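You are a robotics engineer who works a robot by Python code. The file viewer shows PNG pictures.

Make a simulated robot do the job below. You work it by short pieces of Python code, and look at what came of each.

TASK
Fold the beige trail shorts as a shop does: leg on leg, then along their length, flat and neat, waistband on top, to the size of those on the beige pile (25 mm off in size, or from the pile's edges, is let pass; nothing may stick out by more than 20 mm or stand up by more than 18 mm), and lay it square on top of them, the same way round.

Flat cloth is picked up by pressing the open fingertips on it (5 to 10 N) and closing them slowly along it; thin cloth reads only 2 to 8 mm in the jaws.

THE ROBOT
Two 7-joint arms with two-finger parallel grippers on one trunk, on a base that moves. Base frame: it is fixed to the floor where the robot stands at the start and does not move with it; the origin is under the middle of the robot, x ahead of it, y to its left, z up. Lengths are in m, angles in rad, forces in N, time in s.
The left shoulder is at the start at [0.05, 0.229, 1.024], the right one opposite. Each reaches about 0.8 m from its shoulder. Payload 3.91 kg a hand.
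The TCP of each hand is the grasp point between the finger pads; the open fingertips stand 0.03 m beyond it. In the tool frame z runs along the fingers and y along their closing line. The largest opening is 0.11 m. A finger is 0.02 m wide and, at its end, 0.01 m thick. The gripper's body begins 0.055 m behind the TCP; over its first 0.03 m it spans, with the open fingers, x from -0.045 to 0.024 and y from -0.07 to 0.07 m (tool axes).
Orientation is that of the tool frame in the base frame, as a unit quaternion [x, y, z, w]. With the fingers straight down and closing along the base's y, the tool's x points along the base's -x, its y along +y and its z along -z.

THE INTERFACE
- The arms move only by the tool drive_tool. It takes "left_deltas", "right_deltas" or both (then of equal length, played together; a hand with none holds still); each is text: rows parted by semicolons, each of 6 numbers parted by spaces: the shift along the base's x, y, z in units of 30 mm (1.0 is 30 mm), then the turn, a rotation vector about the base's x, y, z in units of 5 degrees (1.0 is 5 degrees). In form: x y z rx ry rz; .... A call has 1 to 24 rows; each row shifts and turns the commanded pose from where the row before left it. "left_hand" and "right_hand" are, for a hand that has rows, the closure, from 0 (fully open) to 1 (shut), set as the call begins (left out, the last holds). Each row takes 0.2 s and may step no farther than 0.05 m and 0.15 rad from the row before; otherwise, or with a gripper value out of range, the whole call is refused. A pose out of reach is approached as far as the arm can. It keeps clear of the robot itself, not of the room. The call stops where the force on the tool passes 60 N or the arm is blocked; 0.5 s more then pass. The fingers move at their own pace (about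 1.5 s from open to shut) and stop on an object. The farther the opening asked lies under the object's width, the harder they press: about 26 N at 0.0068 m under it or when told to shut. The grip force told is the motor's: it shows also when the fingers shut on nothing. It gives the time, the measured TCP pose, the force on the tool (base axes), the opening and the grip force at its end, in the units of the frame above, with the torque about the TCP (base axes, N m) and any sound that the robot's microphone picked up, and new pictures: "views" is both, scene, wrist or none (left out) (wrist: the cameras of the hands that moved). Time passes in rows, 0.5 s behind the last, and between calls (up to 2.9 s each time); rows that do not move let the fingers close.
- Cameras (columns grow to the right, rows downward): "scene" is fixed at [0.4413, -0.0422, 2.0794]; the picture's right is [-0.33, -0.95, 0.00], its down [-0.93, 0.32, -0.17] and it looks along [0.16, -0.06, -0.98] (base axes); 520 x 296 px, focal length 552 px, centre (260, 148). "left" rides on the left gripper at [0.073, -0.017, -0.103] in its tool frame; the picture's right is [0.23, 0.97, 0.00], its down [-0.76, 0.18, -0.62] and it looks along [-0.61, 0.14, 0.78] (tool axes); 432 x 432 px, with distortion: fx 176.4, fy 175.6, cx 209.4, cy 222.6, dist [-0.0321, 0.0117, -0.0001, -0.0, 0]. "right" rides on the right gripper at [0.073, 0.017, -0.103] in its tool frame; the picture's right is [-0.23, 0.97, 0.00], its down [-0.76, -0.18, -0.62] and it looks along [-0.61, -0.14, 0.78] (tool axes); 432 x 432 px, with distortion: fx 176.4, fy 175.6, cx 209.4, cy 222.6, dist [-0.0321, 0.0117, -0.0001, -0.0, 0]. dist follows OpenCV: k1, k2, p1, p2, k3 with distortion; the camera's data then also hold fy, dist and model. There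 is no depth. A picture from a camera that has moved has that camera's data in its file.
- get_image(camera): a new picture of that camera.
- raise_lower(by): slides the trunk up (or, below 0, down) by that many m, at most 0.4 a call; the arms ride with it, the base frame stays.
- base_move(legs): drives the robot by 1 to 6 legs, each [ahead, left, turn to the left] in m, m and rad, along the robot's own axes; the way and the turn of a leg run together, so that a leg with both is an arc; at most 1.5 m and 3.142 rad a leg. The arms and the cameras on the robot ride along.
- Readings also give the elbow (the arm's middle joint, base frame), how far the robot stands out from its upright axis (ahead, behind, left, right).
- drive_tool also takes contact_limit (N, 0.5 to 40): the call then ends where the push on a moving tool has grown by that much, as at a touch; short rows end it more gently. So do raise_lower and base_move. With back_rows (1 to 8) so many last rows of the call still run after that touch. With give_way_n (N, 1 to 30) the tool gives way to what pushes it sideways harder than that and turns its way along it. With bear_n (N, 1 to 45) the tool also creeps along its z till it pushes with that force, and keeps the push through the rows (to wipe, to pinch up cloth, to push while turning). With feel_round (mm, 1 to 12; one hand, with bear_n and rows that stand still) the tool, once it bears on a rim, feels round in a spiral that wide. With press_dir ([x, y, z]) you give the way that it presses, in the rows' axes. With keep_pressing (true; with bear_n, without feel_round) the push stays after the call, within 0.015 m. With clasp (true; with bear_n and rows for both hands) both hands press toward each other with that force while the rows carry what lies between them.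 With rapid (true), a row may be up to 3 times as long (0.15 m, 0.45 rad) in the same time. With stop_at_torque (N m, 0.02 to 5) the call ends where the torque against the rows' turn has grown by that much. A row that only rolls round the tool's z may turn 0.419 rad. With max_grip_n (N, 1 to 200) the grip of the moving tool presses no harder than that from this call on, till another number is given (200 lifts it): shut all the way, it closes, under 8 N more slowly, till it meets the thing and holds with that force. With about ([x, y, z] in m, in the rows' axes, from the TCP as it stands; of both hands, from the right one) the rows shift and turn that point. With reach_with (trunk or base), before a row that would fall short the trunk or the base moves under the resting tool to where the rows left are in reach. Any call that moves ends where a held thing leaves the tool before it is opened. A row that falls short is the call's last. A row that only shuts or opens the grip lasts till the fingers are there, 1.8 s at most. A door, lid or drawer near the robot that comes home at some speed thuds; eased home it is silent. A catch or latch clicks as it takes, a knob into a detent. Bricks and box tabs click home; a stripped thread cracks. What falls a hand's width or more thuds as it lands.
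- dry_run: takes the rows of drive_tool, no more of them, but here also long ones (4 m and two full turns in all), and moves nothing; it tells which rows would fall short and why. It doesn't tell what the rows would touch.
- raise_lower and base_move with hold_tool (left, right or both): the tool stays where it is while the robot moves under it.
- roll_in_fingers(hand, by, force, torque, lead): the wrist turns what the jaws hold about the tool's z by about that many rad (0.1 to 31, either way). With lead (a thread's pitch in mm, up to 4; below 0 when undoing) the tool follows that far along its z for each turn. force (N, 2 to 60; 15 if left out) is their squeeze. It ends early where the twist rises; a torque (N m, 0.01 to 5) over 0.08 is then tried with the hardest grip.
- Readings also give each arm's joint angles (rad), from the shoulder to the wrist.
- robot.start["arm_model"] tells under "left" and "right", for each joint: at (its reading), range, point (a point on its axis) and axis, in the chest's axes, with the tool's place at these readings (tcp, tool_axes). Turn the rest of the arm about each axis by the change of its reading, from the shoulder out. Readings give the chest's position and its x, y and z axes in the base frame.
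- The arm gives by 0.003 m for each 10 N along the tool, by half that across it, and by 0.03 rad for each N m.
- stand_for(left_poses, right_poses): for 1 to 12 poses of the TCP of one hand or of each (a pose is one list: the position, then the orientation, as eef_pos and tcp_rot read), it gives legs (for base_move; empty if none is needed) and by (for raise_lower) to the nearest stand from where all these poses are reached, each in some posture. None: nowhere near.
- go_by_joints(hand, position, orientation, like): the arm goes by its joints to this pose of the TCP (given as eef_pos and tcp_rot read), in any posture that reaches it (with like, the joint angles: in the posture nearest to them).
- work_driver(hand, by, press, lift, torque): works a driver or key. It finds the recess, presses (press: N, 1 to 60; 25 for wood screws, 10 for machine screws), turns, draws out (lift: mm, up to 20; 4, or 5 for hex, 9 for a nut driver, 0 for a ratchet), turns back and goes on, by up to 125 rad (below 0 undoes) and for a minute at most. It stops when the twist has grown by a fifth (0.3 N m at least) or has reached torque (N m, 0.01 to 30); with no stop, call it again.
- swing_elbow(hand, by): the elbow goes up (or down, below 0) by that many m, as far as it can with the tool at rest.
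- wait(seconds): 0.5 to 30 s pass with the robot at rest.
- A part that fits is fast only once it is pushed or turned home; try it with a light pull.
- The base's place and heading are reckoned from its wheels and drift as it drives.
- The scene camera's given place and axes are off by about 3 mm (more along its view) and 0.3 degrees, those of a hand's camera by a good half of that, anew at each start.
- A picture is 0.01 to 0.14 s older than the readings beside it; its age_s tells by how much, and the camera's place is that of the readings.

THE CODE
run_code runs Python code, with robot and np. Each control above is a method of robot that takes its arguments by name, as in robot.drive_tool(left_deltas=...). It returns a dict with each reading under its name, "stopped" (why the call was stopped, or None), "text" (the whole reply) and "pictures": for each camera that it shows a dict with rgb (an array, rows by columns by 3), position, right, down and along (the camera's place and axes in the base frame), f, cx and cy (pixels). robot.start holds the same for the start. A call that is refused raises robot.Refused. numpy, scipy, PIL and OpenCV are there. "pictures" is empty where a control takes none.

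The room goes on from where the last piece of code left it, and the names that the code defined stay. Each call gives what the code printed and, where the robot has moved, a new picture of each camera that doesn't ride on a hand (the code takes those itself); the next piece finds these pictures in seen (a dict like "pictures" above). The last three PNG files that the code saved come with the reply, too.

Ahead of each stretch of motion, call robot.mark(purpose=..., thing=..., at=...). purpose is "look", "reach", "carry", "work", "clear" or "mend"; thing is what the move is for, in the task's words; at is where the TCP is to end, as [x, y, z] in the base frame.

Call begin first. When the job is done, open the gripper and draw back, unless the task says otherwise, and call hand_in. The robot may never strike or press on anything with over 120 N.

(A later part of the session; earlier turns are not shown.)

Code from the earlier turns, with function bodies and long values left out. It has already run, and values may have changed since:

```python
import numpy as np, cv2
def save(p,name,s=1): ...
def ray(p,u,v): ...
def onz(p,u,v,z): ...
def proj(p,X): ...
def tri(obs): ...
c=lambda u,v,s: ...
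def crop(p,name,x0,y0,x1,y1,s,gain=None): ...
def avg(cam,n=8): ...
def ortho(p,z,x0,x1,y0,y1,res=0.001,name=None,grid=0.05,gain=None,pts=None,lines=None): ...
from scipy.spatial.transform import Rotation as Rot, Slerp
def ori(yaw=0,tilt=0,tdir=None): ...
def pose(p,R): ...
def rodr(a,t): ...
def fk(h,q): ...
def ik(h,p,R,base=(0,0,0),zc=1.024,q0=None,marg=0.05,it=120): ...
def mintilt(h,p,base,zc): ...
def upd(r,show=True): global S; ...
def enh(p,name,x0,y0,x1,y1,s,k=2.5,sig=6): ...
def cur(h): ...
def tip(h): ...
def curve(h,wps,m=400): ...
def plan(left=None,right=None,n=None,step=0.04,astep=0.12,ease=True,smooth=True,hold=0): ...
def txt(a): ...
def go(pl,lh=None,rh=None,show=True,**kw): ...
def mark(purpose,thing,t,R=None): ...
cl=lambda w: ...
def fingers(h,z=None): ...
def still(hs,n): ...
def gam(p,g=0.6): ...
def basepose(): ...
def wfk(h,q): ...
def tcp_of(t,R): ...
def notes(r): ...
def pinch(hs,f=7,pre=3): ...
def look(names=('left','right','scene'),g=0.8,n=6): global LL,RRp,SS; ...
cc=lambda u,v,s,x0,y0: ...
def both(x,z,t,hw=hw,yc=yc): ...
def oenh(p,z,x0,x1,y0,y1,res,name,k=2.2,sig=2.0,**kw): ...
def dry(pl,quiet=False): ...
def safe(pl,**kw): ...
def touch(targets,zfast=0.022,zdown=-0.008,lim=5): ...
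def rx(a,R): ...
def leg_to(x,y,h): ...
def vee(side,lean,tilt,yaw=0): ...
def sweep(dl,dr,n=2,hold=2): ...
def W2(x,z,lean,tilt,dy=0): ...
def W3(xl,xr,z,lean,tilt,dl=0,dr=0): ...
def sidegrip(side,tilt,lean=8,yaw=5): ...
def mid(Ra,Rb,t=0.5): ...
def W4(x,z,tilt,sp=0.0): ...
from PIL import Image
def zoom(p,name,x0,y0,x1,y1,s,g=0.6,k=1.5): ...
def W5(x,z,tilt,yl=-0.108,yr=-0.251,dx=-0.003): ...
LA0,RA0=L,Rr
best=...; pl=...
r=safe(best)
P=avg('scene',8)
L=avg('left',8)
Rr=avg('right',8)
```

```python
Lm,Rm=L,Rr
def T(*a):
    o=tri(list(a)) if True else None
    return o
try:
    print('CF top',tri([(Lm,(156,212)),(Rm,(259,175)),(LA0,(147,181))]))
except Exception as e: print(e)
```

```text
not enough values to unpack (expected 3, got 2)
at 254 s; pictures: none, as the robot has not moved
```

```python
print('CF top',tri([(Lm,156,212),(Rm,259,175),(LA0,147,181)]))
print('CF top',tri([(Lm,156,212),(LA0,147,181)]))
print('CF top',tri([(Lm,156,212),(RA0,206,193)]))
print('CF stitch',tri([(Lm,177,171),(Rm,264,160)]))
print('beak',tri([(Lm,208,141),(Rm,292,125)]))
print('LS corner',tri([(Lm,279,180),(Rm,305,176)]))
print('RS tip',tri([(Lm,90,64),(LA0,92,144)]))
print('CB',tri([(Lm,252,77),(Rm,394,80)]))
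print('CB2',tri([(Lm,267,37),(Rm,406,61)]))
for z in (0.82,0.84,0.86): print(z,onz(Lm,279,180,z),onz(Lm,156,212,z))
enh(P,'a.png',245,165,375,275,9)
```

```text
CF top (array([ 0.5035, -0.2283,  0.8908]), array([0.0194, 0.0087, 0.0157]))
CF top (array([ 0.5499, -0.2478,  0.8884]), array([0.0105, 0.0105]))
CF top (array([ 0.5945, -0.2761,  0.8673]), array([0.0077, 0.0077]))
CF stitch (array([ 0.4916, -0.2093,  0.8546]), array([0.005, 0.005]))
beak (array([ 0.4629, -0.1688,  0.8147]), array([0.005, 0.005]))
LS corner (array([ 0.5321, -0.0621,  0.8273]), array([0.0022, 0.0022]))
RS tip (array([ 0.3677, -0.2562,  0.8301]), array([0.0013, 0.0013]))
CB (array([ 0.3733, -0.1202,  0.8376]), array([0.007, 0.007]))
CB2 (array([ 0.3592, -0.111 ,  0.8193]), array([0.0055, 0.0055]))
0.82 [ 0.5463205  -0.05828419  0.82      ] [ 0.71928255 -0.34836062  0.82      ]
0.84 [ 0.5175724  -0.06535203  0.84      ] [ 0.67116581 -0.3229451   0.84      ]
0.86 [ 0.4888243  -0.07241987  0.86      ] [ 0.62304906 -0.29752958  0.86      ]
at 254 s; pictures: a.png
```

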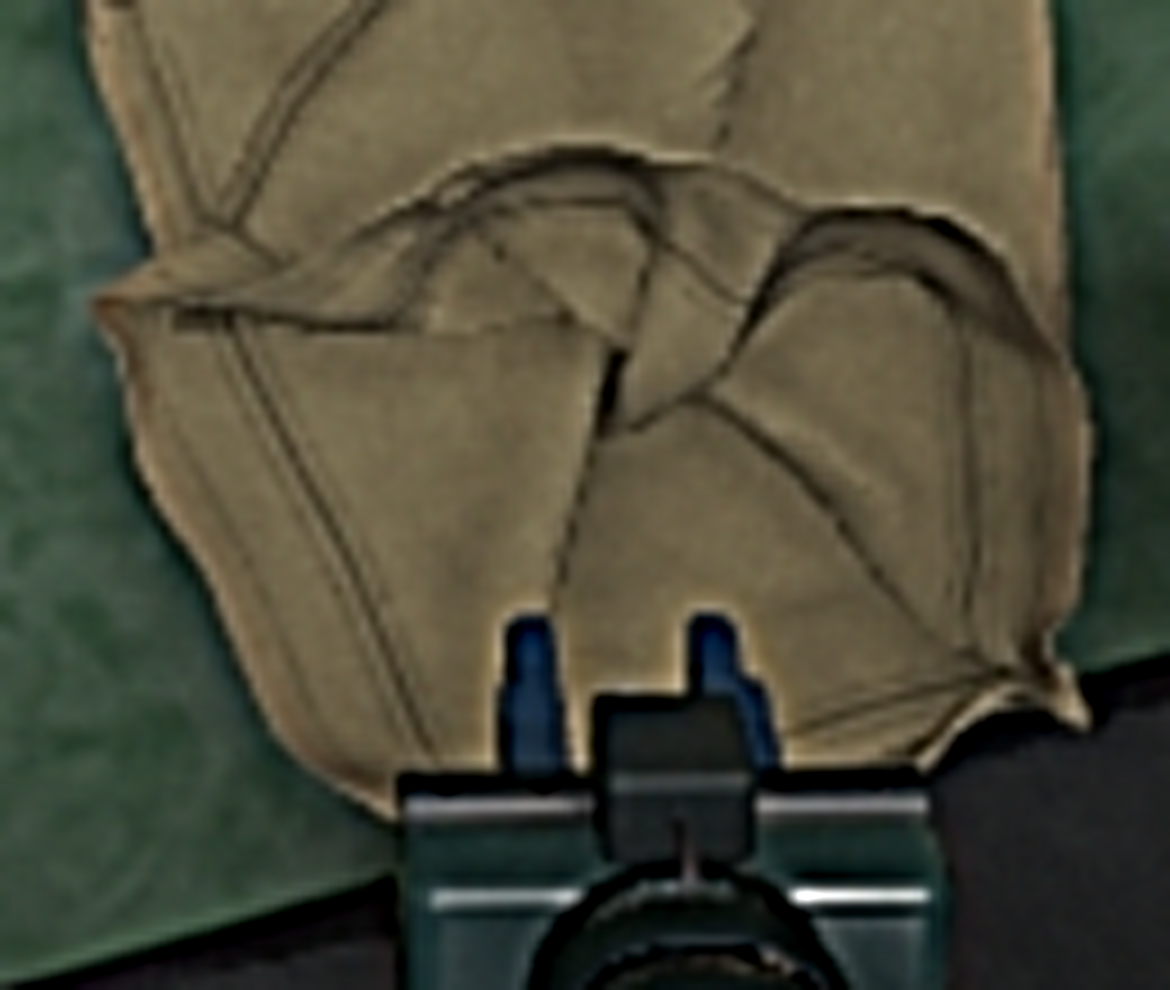

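```python
print('CF top',tri([(Lm,166,194),(Rm,259,175)]))
print('CF top',tri([(Lm,166,194),(Rm,259,175),(LA0,147,181)]))
print('CF top',tri([(Rm,259,175),(LA0,147,181)]))
print('CF top',tri([(RA0,206,193),(LA0,147,181)]))
print('scene',onz(P,328.3,185,0.87),onz(P,322.5,195,0.85),onz(P,313,213,0.815),onz(P,255.5,198.5,0.827))
X=np.array([[0.515,-0.215,0.872],[0.4916,-0.2093,0.8546],[0.4629,-0.1688,0.8147],[0.532,-0.062,0.827]])
def ov(p,name,x0,y0,x1,y1,s,X,g=0.9):
    zoom(p,name,x0,y0,x1,y1,s,g=g,k=2.0)
    im=np.array(Image.open(name))
    for i,(u,v) in enumerate(proj(p,np.array(X))):
        q=(int((u-x0+.5)*s),int((v-y0+.5)*s)); cv2.circle(im,q,6,(255,0,0),2); cv2.putText(im,str(i),(q[0]+8,q[1]),0,0.7,(255,0,0),2)
    Image.fromarray(im).save(name)
ov(Lm,'a.png',130,110,300,230,7,X)
ov(Rm,'b.png',215,95,330,200,9,X,g=1.1)
ov(LA0,'c.png',80,120,250,215,7,X,g=0.6)
```

```text
CF top (array([ 0.4976, -0.2225,  0.885 ]), array([0.0012, 0.0012]))
CF top (array([ 0.5016, -0.2223,  0.8798]), array([0.0031, 0.0045, 0.0049]))
CF top (array([ 0.5025, -0.2202,  0.8782]), array([0.0042, 0.0042]))
CF top (array([ 0.6434, -0.2692,  0.8855]), array([0.0171, 0.0171]))
scene [ 0.5147159  -0.22627591  0.87      ] [ 0.49917574 -0.20937465  0.85      ] [ 0.46937927 -0.17955532  0.815     ] [ 0.5423152  -0.06626306  0.827     ]
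at 254 s; pictures: a.png, b.png, c.png
```

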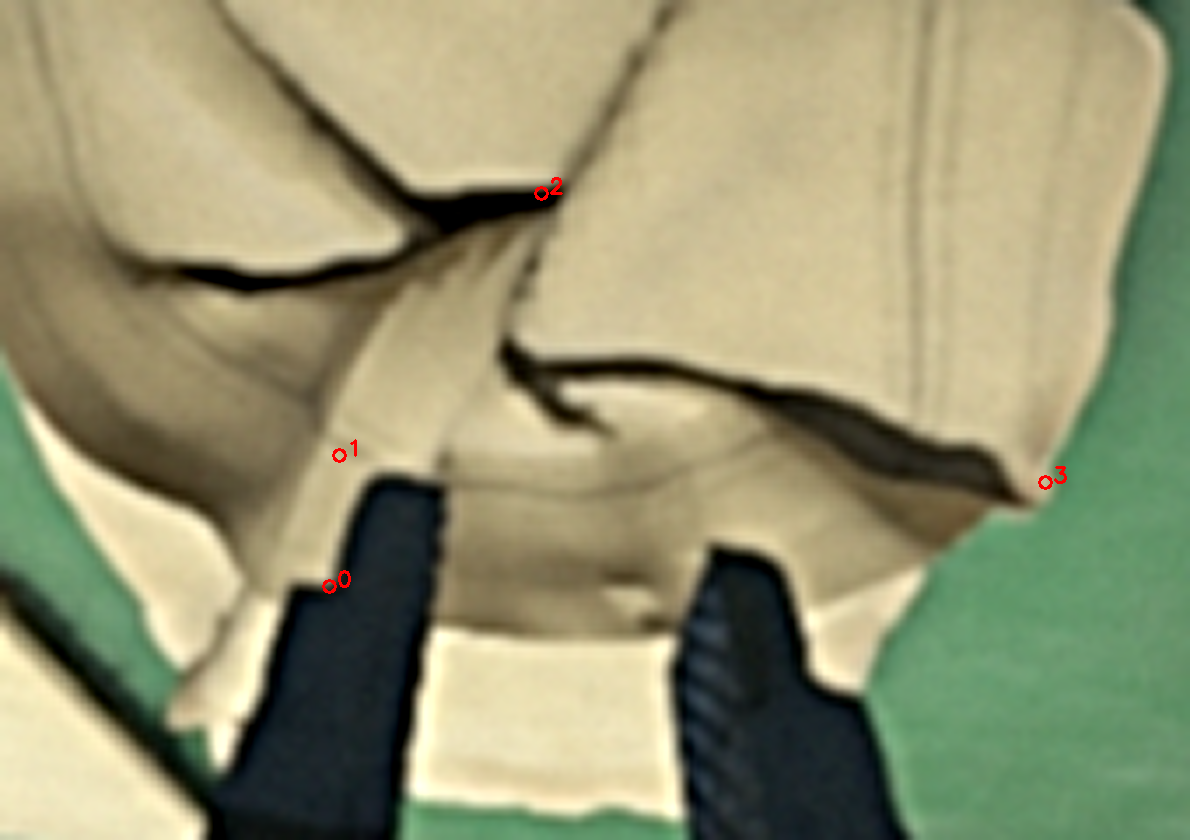

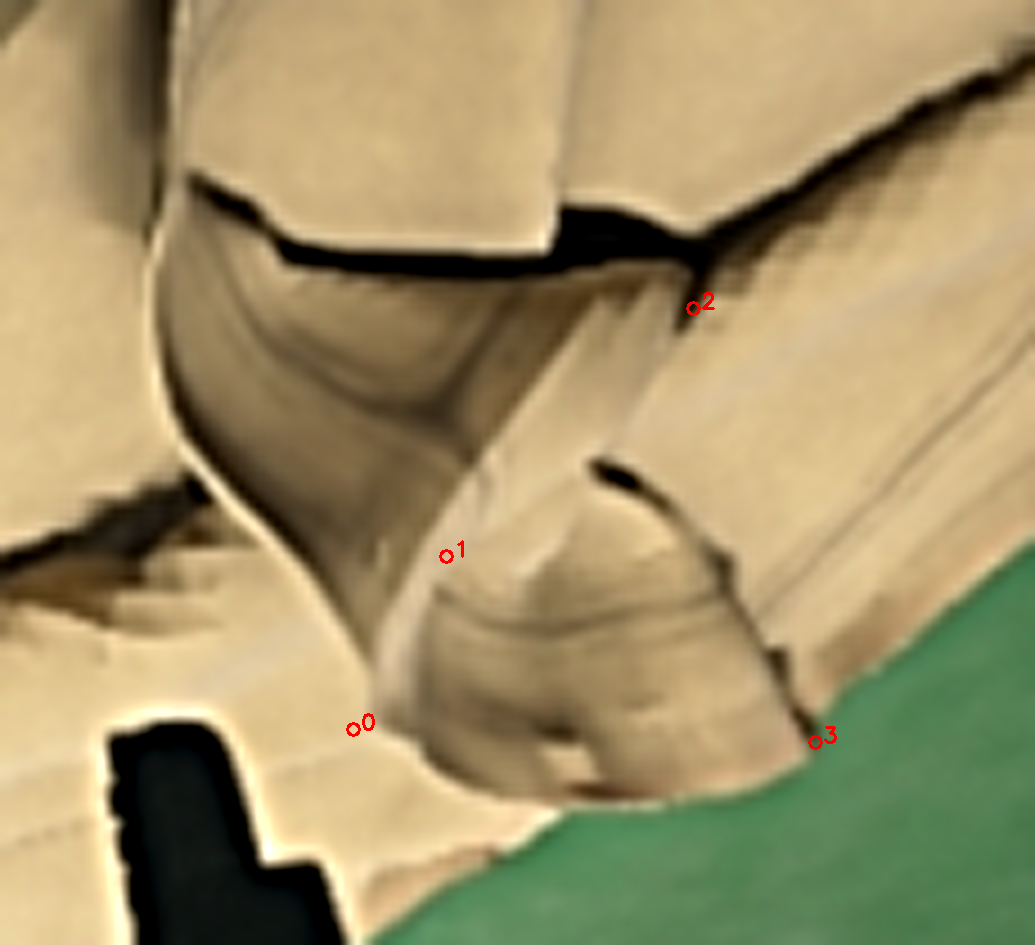

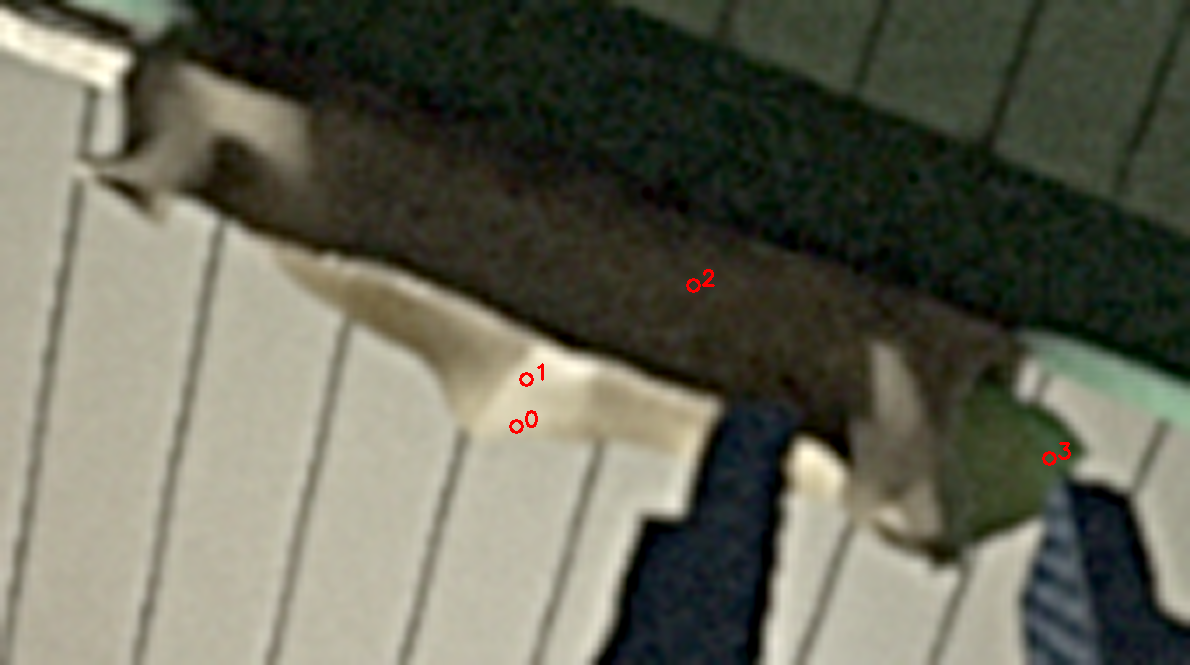

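```python
RCF=ori(54,4,-36)
pl=plan(left=[([0.465,-0.185,0.925],mid(cur('left')[1],RCF)),([0.494,-0.213,0.90],RCF)],
        right=[([0.52,-0.385,0.965],ori(20,26,25)),([0.56,-0.41,0.97],ori(5,26,25))],step=0.03,astep=0.13)
mark('mend','beige trail shorts',[0.494,-0.213,0.90],RCF)
r=safe(pl,lh=cl(0.05),rh=cl(0.05))
P=avg('scene',4)
L=avg('left',6);Rr=avg('right',6)
def fing(h,dz=0):
    return np.vstack([q[:4]+[0,0,dz] for q in fingers(h)])
def ovl(p,name,x0,y0,x1,y1,s,lines,g=0.9,k=2.0):
    zoom(p,name,x0,y0,x1,y1,s,g=g,k=k)
    im=np.array(Image.open(name))
    for l in lines:
        uv=proj(p,np.array(l)); cv2.polylines(im,[((uv-[x0,y0]+.5)*s).astype(np.int32)],False,(255,0,255),1)
    Image.fromarray(im).save(name)
F=[q+[0,0,-0.044] for q in fingers('left')]
ovl(L,'a.png',90,40,340,240,5,F)
ovl(Rr,'b.png',230,20,432,240,5,F,g=1.1)
```

```text
t 256.6 stop None base [-0.0894, -0.1915, -0.004] chest z 1.0444
  left [0.4923, -0.2112, 0.9296] [-0.454, 0.89, -0.029, 0.016] F [0.0, -0.3, -0.1] w 0.0504 g 0.0 elb [0.2511, -0.011, 1.1311] q [1.888, -0.106, -2.035, 0.738, -1.002, 1.428, -1.445]
  right [0.5482, -0.4151, 0.996] [-0.044, 0.974, 0.087, 0.206] F [-1.5, -0.4, -0.4] w 0.05 g 0.1 elb [0.1991, -0.5718, 1.1602] q [2.046, 0.578, -2.032, 1.152, -1.154, 1.117, -2.751]
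at 257 s; pictures: scene, a.png, b.png
```

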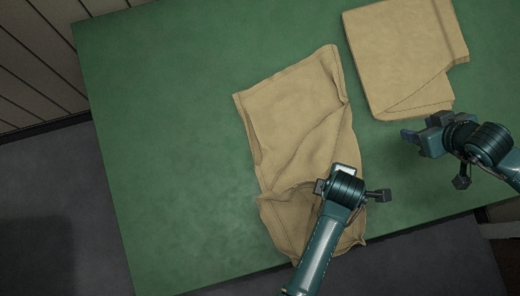

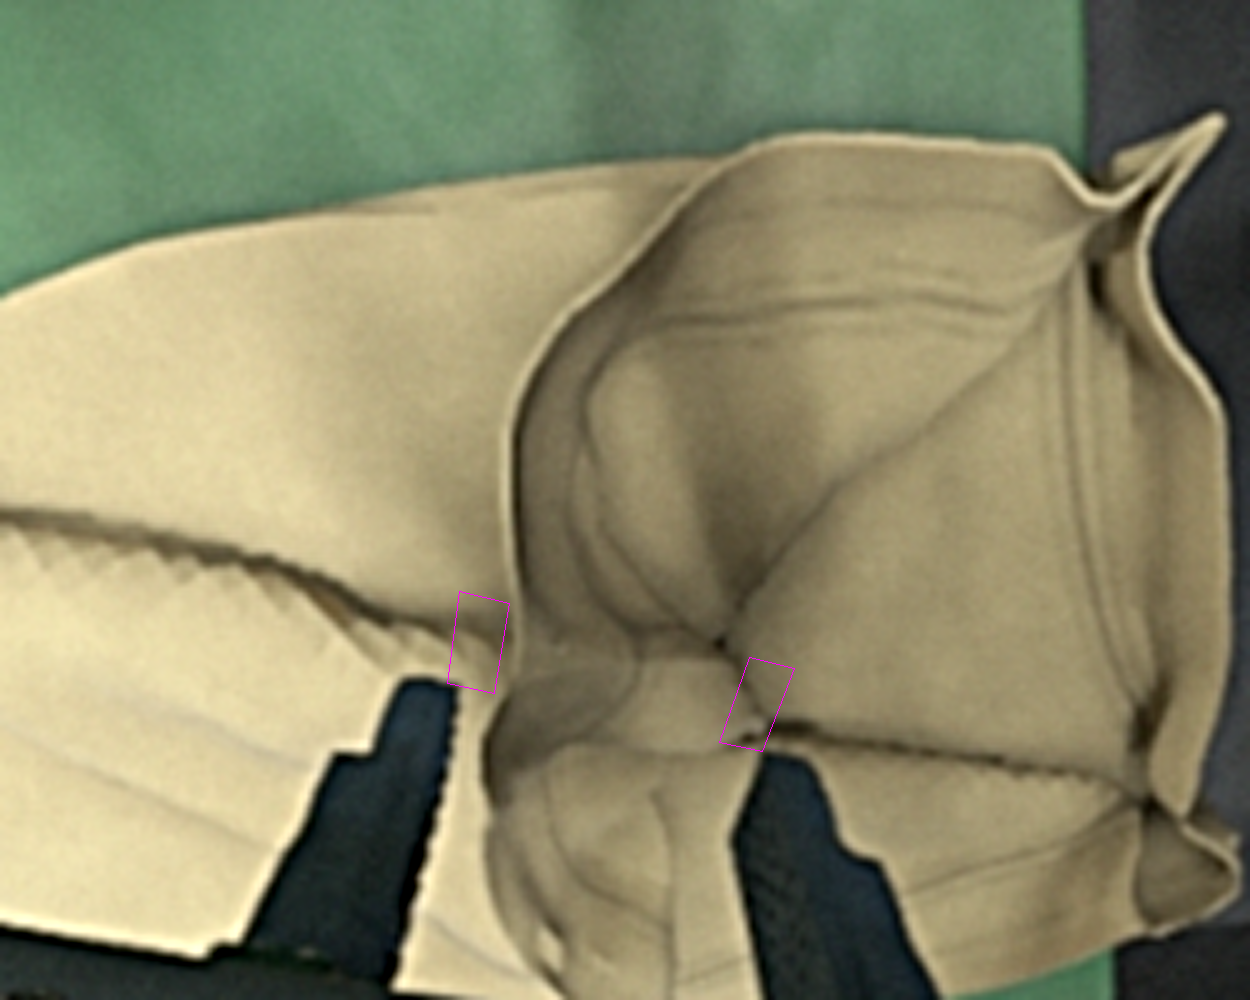

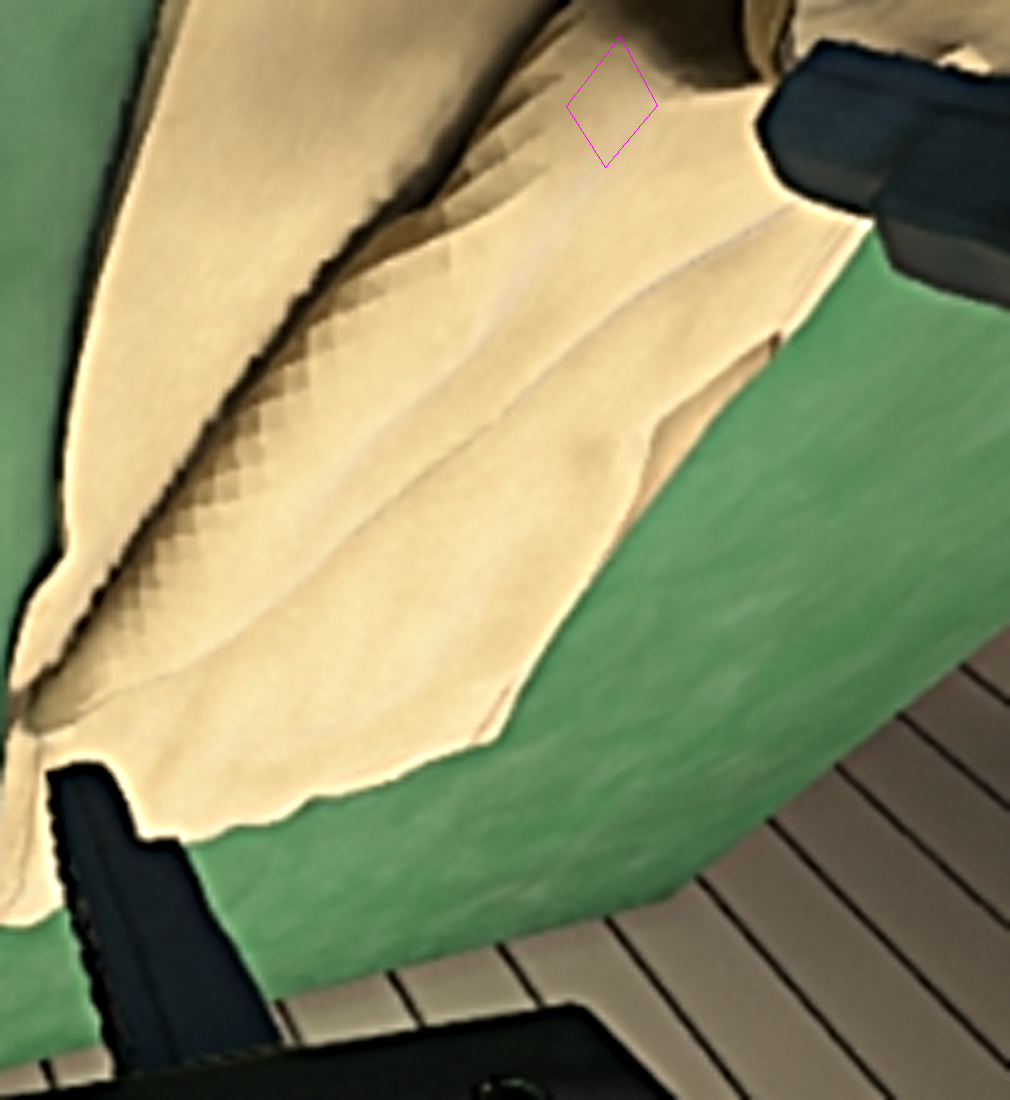

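```python
e=onz(L,90+505/5,40+680/5,0.878); u=np.array([np.cos(np.radians(-36)),np.sin(np.radians(-36)),0]); v=np.array([-u[1],u[0],0])
print(e,(e-tip('left'))@u,(e-tip('left'))@v)
t=tip('left')+u*((e-tip('left'))@u-0.011); t[2]=0.855
mark('mend','beige trail shorts',t,RCF)
r=safe(plan(left=[(t+[0,0,0.028],RCF),(t,RCF)],step=0.018),show=False)
r=go(still(['left'],1),lh=1.0);notes(r)
L=avg('left',4)
zoom(L,'a.png',90,40,340,260,5,g=0.9,k=2)
```

```text
[ 0.50955326 -0.22685248  0.878     ] 0.021172736871773182 -0.0025882416411729986
t 259.0 stop None base [-0.0894, -0.1915, -0.004] chest z 1.0444
  left [0.501, -0.2177, 0.8854] [-0.453, 0.891, -0.033, 0.014] F [0.0, -0.2, 0.0] w 0.0022 g 25.9 elb [0.2559, -0.022, 1.103] q [1.792, -0.143, -2.051, 0.67, -1.033, 1.372, -1.47]
  right [0.548, -0.4153, 0.9961] [-0.045, 0.974, 0.087, 0.207] F [-1.8, -0.5, -0.4] w 0.05 g 0.0 elb [0.198, -0.5729, 1.16] q [2.046, 0.578, -2.032, 1.154, -1.155, 1.117, -2.751]
at 259 s; pictures: scene, a.png
```

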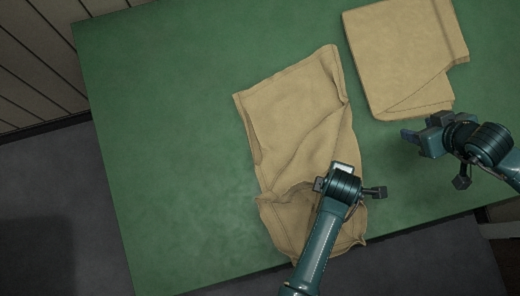

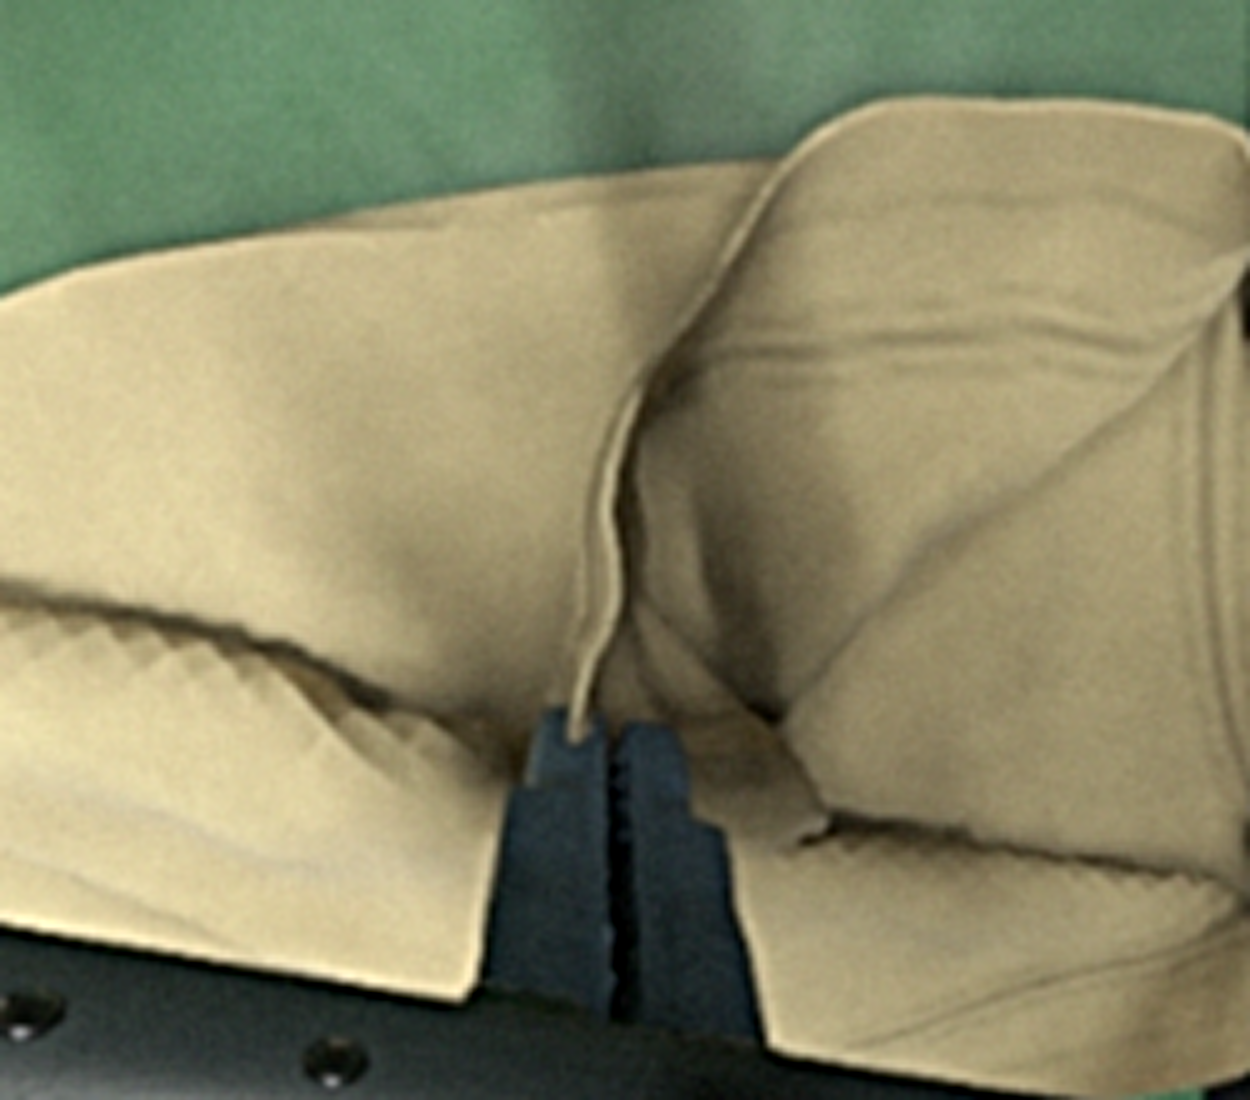

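```python
RE=vee('left',18,55)
def slerp(Ra,Rb,t): return Slerp([0,1],Rot.concatenate([Ra,Rb]))(t)
R0_=cur('left')[1]
pl=plan(left=[([0.465,-0.182,0.868],slerp(R0_,RE,0.25)),([0.405,-0.13,0.862],slerp(R0_,RE,0.62)),([0.368,-0.108,0.842],slerp(R0_,RE,0.9)),([0.354,-0.102,0.826],RE)],step=0.018,astep=0.09)
mark('mend','beige trail shorts',[0.354,-0.102,0.826],RE)
r=safe(pl)
P=avg('scene',12)
oenh(P,0.815,0.3,0.9,-0.45,0.05,0.0006,'a.png',lines=fingers('left'))
L=avg('left',6);Rr=avg('right',6)
zoom(L,'b.png',0,0,340,260,4,g=0.9,k=2)
zoom(Rr,'c.png',180,0,432,260,4,g=1.1,k=2)
```

```text
rows 13 left hand would fall short: row 13 (row 13: joint 5 at its end (1 is at the shoulder); short by 0.009 m and 0.035 rad; another posture of the arm reaches the last pose; with reach_with the robot looks for a place from which the rows are in reach)
Traceback (most recent call last):
  File "code109", line 6, in <module>
    r=safe(pl)
  File "code47", line 19, in safe
    assert dry(pl,True),'out of reach'
           ~~~^^^^^^^^^
AssertionError: out of reach
at 259 s; pictures: scene
```

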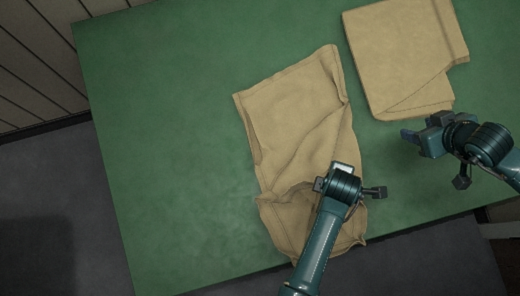

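```python
def cfplan(RE,x=0.354):
    return plan(left=[([0.465,-0.182,0.868],slerp(R0_,RE,0.25)),([0.405,-0.13,0.862],slerp(R0_,RE,0.62)),([0.368,-0.108,0.842],slerp(R0_,RE,0.9)),([x,-0.102,0.826],RE)],step=0.018,astep=0.09)
for lean,t in ((18,50),(18,45),(18,40),(25,50),(25,45),(10,50),(10,55)):
    print(lean,t,dry(cfplan(vee('left',lean,t)),True),dry(cfplan(vee('left',lean,t),0.325),True))
```

```text
18 50 True True
18 45 True True
18 40 True True
25 50 True True
25 45 True True
10 50 True True
10 55 True True
at 259 s; pictures: scene
```

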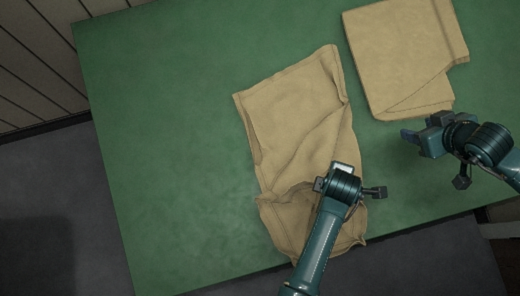

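```python
RE=vee('left',16,47)
mark('mend','beige trail shorts',[0.354,-0.102,0.826],RE)
r=safe(cfplan(RE))
P=avg('scene',12)
oenh(P,0.815,0.3,0.9,-0.45,0.05,0.0006,'a.png',lines=fingers('left'))
L=avg('left',6);Rr=avg('right',6)
zoom(L,'b.png',0,0,340,260,4,g=0.9,k=2)
zoom(Rr,'c.png',180,0,432,260,4,g=1.1,k=2)
```

```text
t 262.1 stop None base [-0.0894, -0.1915, -0.004] chest z 1.0431
  left [0.3323, -0.0935, 0.8456] [-0.605, 0.679, -0.369, 0.191] F [-0.7, -1.7, -0.9] w 0.0022 g 26.1 elb [0.199, 0.23, 1.0981] q [1.841, 0.712, -2.162, 2.379, -2.693, 1.084, 0.417]
  right [0.5481, -0.4152, 0.996] [-0.045, 0.974, 0.087, 0.207] F [-1.8, -0.3, -0.1] w 0.05 g 0.1 elb [0.198, -0.5719, 1.1589] q [2.047, 0.578, -2.032, 1.152, -1.154, 1.119, -2.752]
at 262 s; pictures: scene, a.png, b.png, c.png
```

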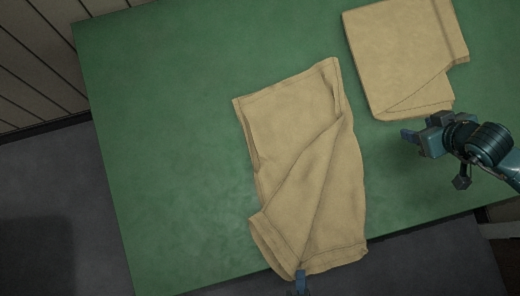

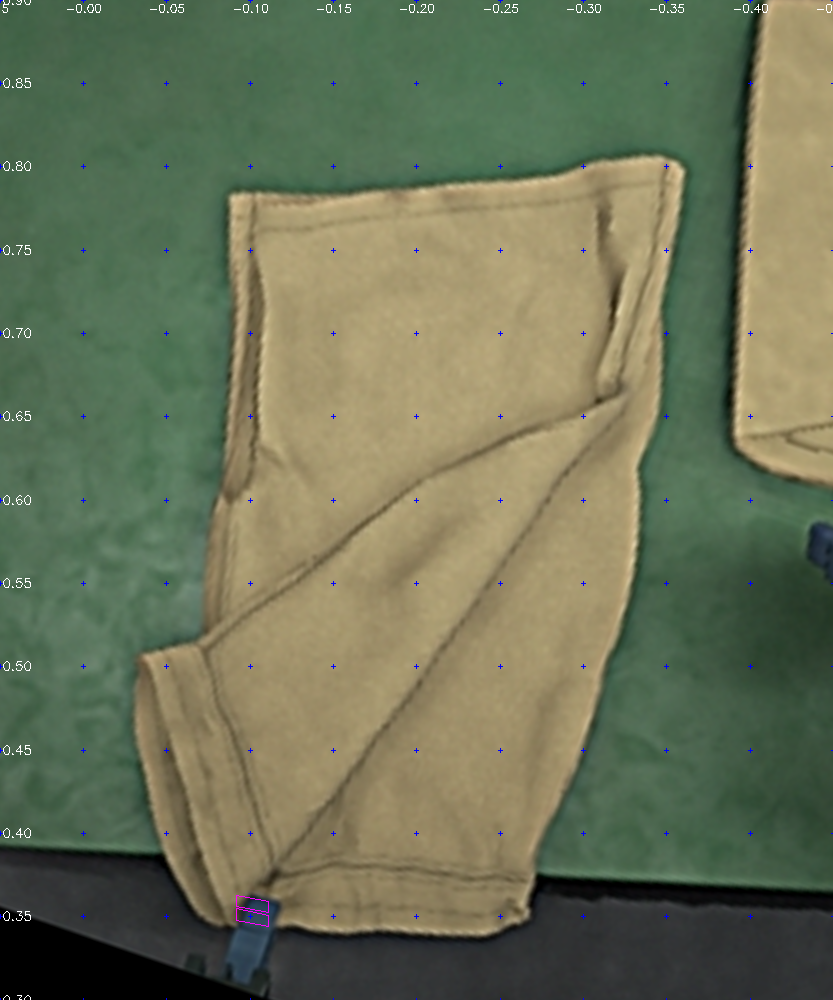

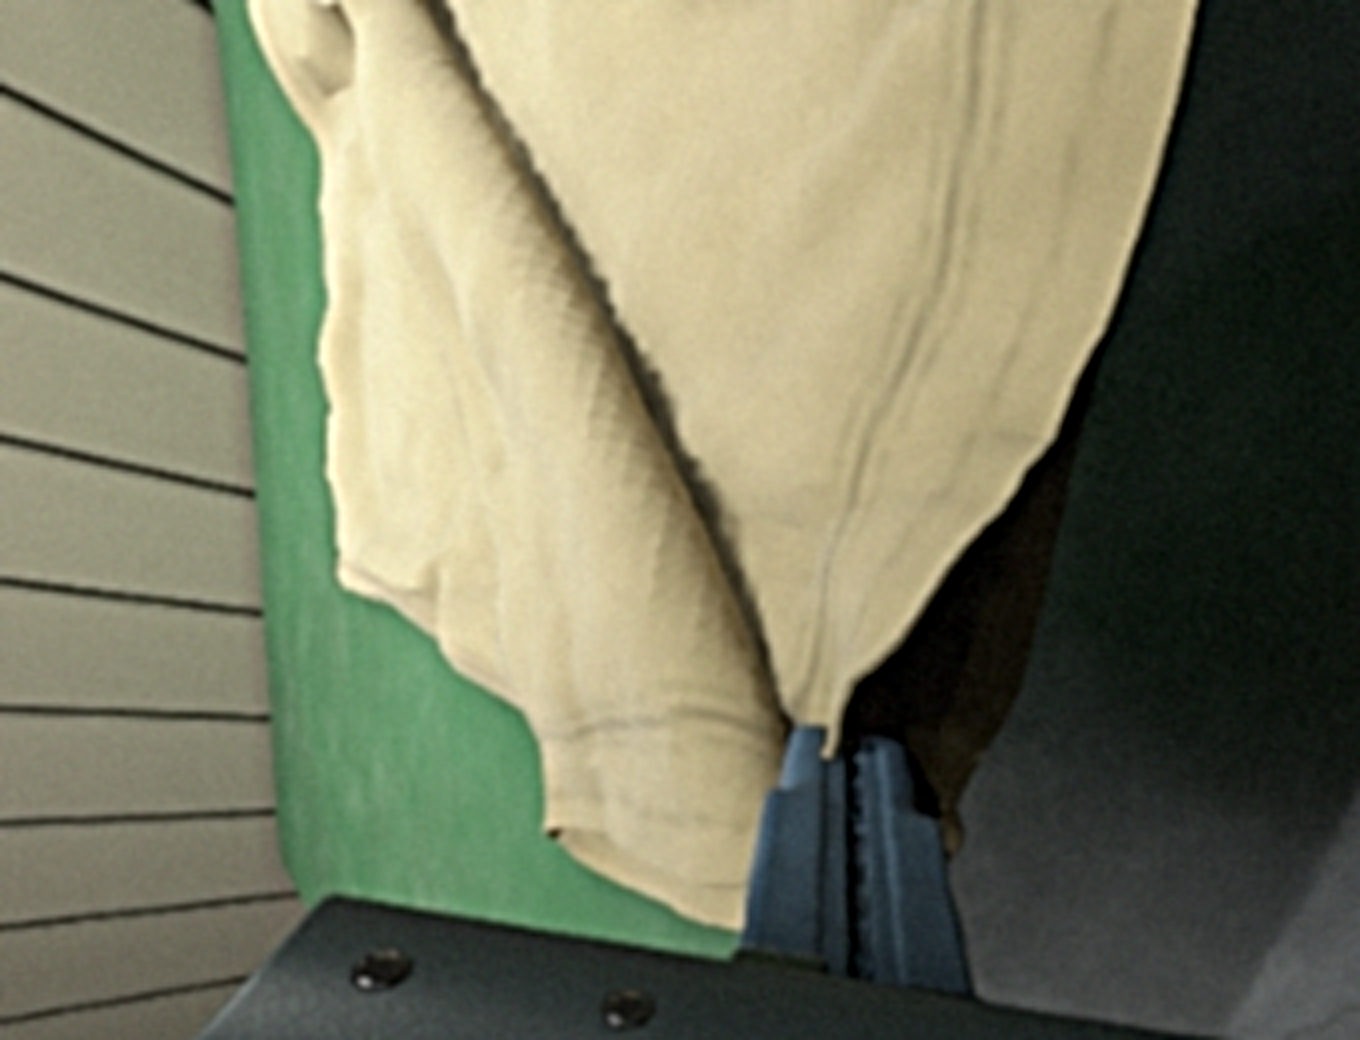

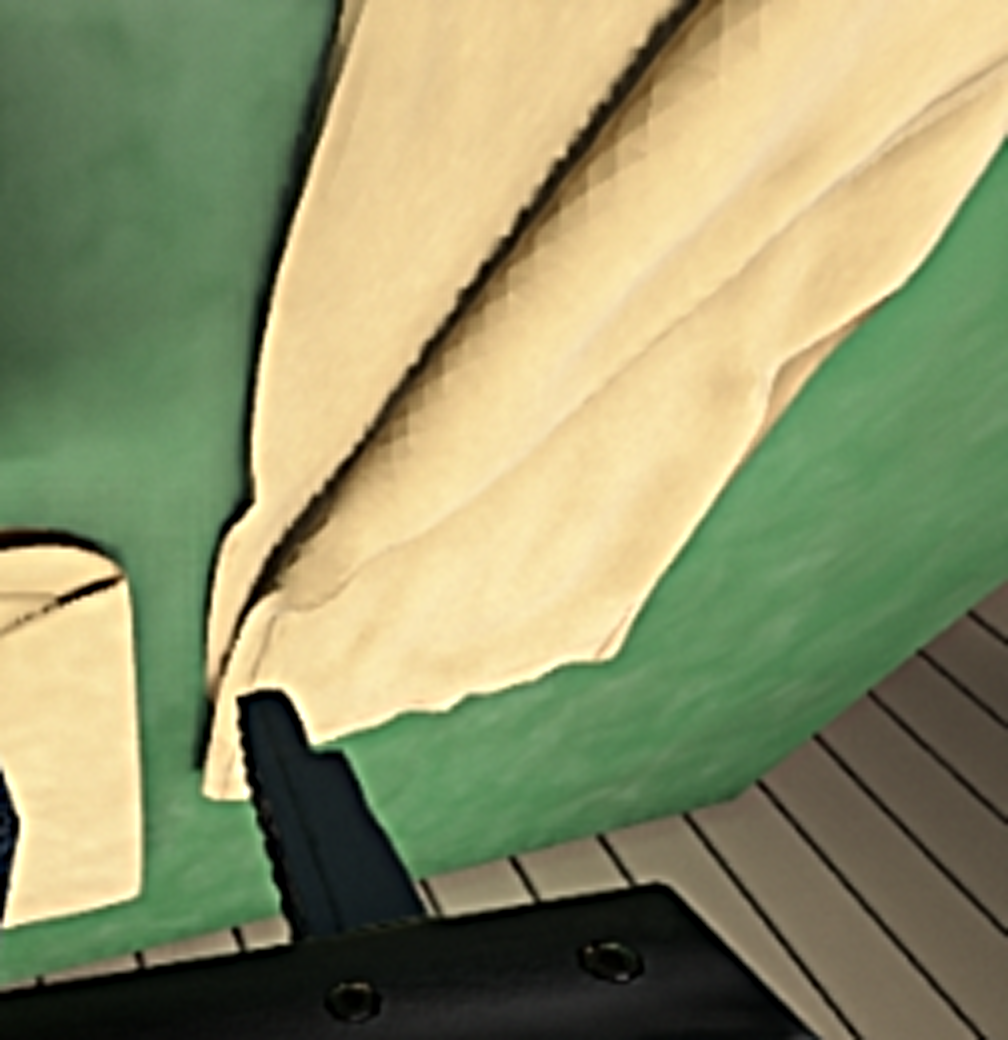

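```python
RLS=ori(-168,22,12)
pl=plan(right=[([0.56,-0.30,0.96],ori(-55,22,25)),([0.54,-0.15,0.925],ori(-120,24,25)),([0.492,-0.04,0.855],RLS)],step=0.035,astep=0.14)
print(len(pl['right']))
# check the later flip too
RRE=Rot.from_euler('y',-45,degrees=True)*Rot.from_euler('x',14,degrees=True)*ori(-270)
pl2=plan(right=[([0.56,-0.30,0.96],ori(-55,22,25)),([0.54,-0.15,0.925],ori(-120,24,25)),([0.492,-0.04,0.855],RLS),([0.492,-0.04,0.805],RLS),([0.425,-0.16,0.90],slerp(RLS,RRE,0.45)),([0.35,-0.275,0.825],RRE)],step=0.035,astep=0.14)
dry(pl);dry(pl2)
```

```text
23
rows 23 every row is in reach
rows 37 every row is in reach
at 262 s; pictures: scene
```

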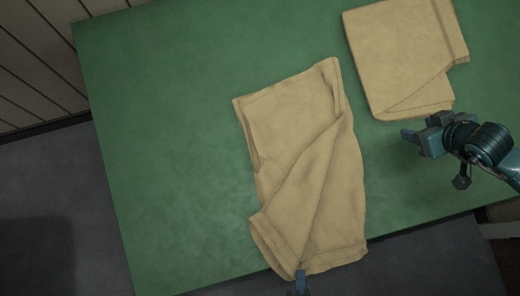

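```python
mark('mend','beige trail shorts',[0.492,-0.04,0.855],RLS)
r=safe(pl,rh=cl(0.045))
Rr=avg('right',6);L=avg('left',4)
F=[q+[0,0,-0.047] for q in fingers('right')]
oenh(Rr,0.812,0.36,0.62,-0.17,0.08,0.0003,'a.png',lines=F)
zoom(Rr,'b.png',90,20,360,260,4,g=1.1,k=2)
zoom(L,'c.png',60,100,300,300,5,g=0.9,k=2)
```

```text
t 267.9 stop None base [-0.0894, -0.1915, -0.004] chest z 1.0441
  left [0.3327, -0.0938, 0.8455] [-0.605, 0.679, -0.368, 0.192] F [-0.6, -1.7, -1.2] w 0.0022 g 25.8 elb [0.199, 0.2292, 1.0992] q [1.838, 0.709, -2.162, 2.375, -2.695, 1.082, 0.417]
  right [0.4817, -0.0423, 0.8843] [0.976, 0.101, 0.19, -0.022] F [-1.6, -0.3, -0.3] w 0.045 g 0.0 elb [0.2358, -0.297, 1.1051] q [1.817, -0.344, -2.033, 0.763, -1.304, 1.122, 0.878]
at 268 s; pictures: scene, a.png, b.png, c.png
```

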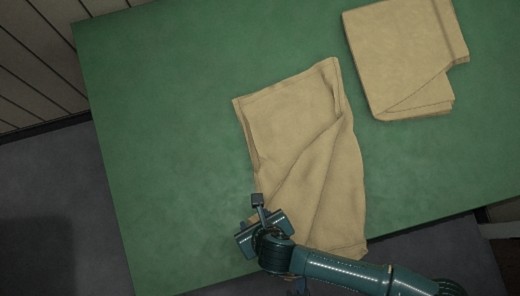

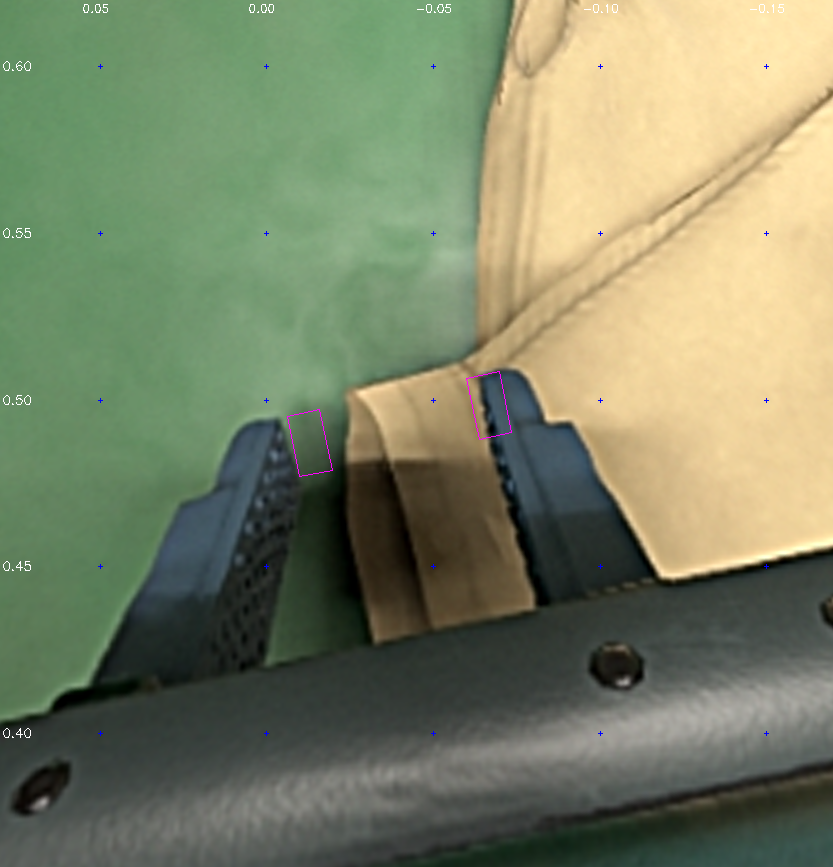

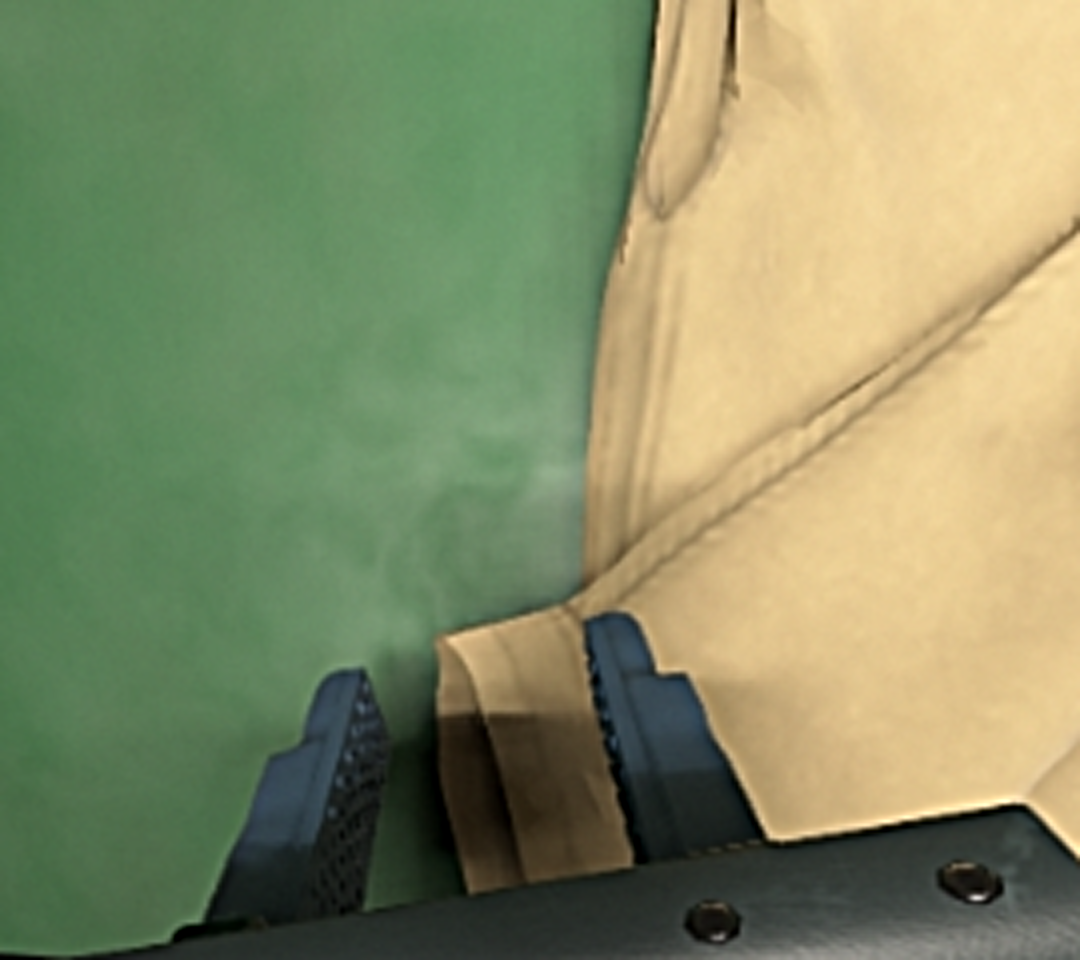

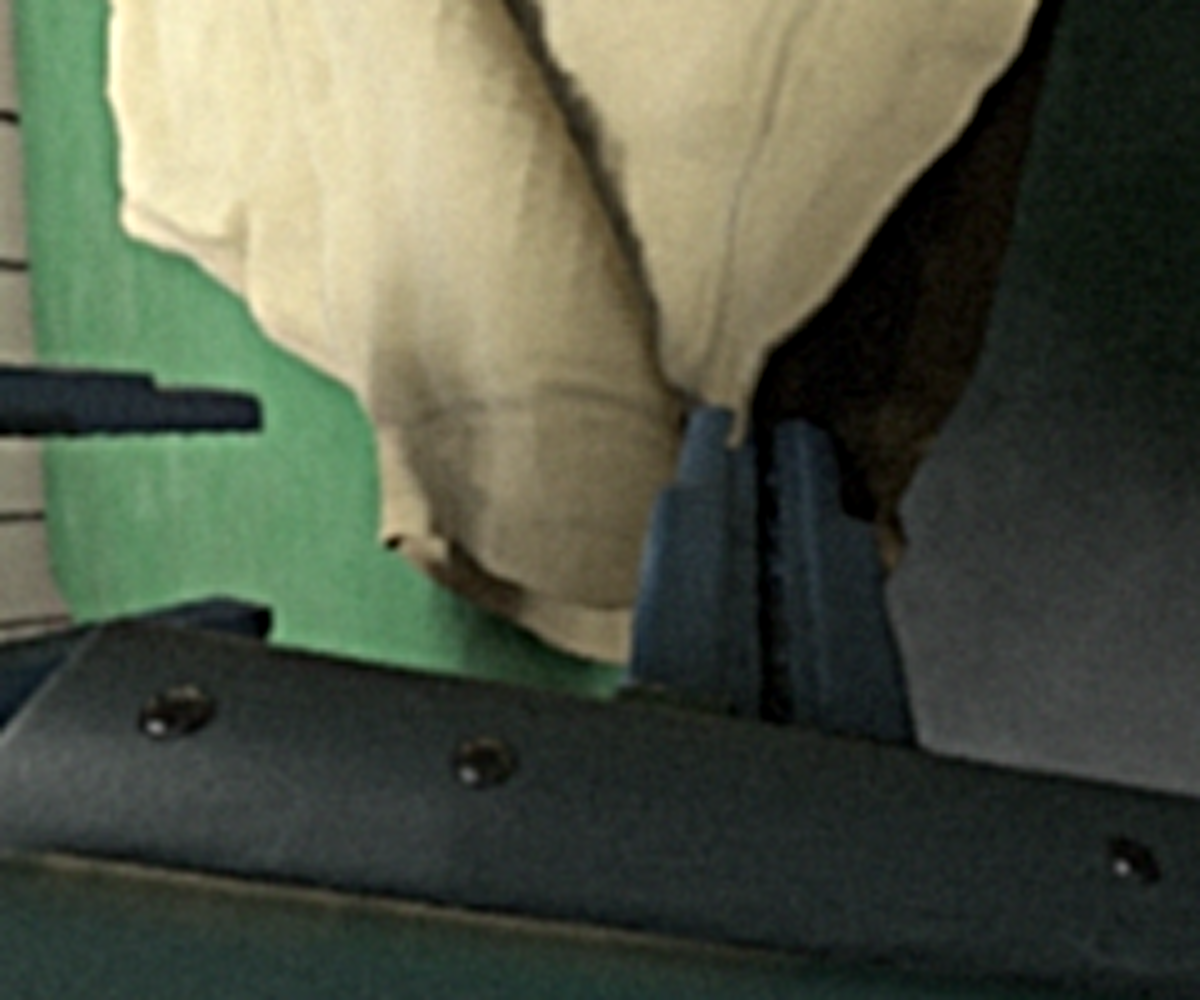

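```python
t=np.array([0.489,-0.029,0.812])
mark('mend','beige trail shorts',t,RLS)
safe(plan(right=[(t,RLS)],step=0.02),show=False)
r=go(still(['right'],4),bear_n=6);notes(r)
d=np.array([0.003,-0.014,0])
r=go({'right':np.vstack([np.tile(np.r_[d/0.03/2,0,0,0],(2,1)),np.zeros((2,6))])},rh=1.0,bear_n=6);notes(r)
Rr=avg('right',4);L=avg('left',4)
zoom(Rr,'b.png',90,60,360,260,4,g=1.1,k=2)
zoom(L,'c.png',60,100,300,300,5,g=0.9,k=2)
```

```text
t 270.4 stop None base [-0.0894, -0.1915, -0.004] chest z 1.043
  left [0.3327, -0.0938, 0.8457] [-0.605, 0.679, -0.368, 0.192] F [-0.5, -1.7, -1.2] w 0.0022 g 25.9 elb [0.199, 0.229, 1.0981] q [1.843, 0.71, -2.162, 2.377, -2.69, 1.082, 0.415]
  right [0.4794, -0.0311, 0.835] [0.976, 0.101, 0.19, -0.022] F [-1.9, -0.7, 1.4] w 0.045 g 0.1 elb [0.236, -0.285, 1.068] q [1.691, -0.386, -2.021, 0.696, -1.412, 1.091, 0.897]
t 271.5 stop None base [-0.0894, -0.1915, -0.004] chest z 1.0431
  left [0.3326, -0.0938, 0.8459] [-0.605, 0.679, -0.369, 0.192] F [-0.2, -1.5, -1.1] w 0.0022 g 25.5 elb [0.199, 0.229, 1.0981] q [1.841, 0.71, -2.162, 2.377, -2.69, 1.082, 0.415]
  right [0.4839, -0.0454, 0.838] [0.976, 0.1, 0.193, -0.021] F [-0.2, -0.3, 9.6] w 0.004 g 26.0 elb [0.2408, -0.299, 1.075] q [1.71, -0.335, -2.025, 0.763, -1.421, 1.075, 0.915]
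at 272 s; pictures: scene, b.png, c.png
```

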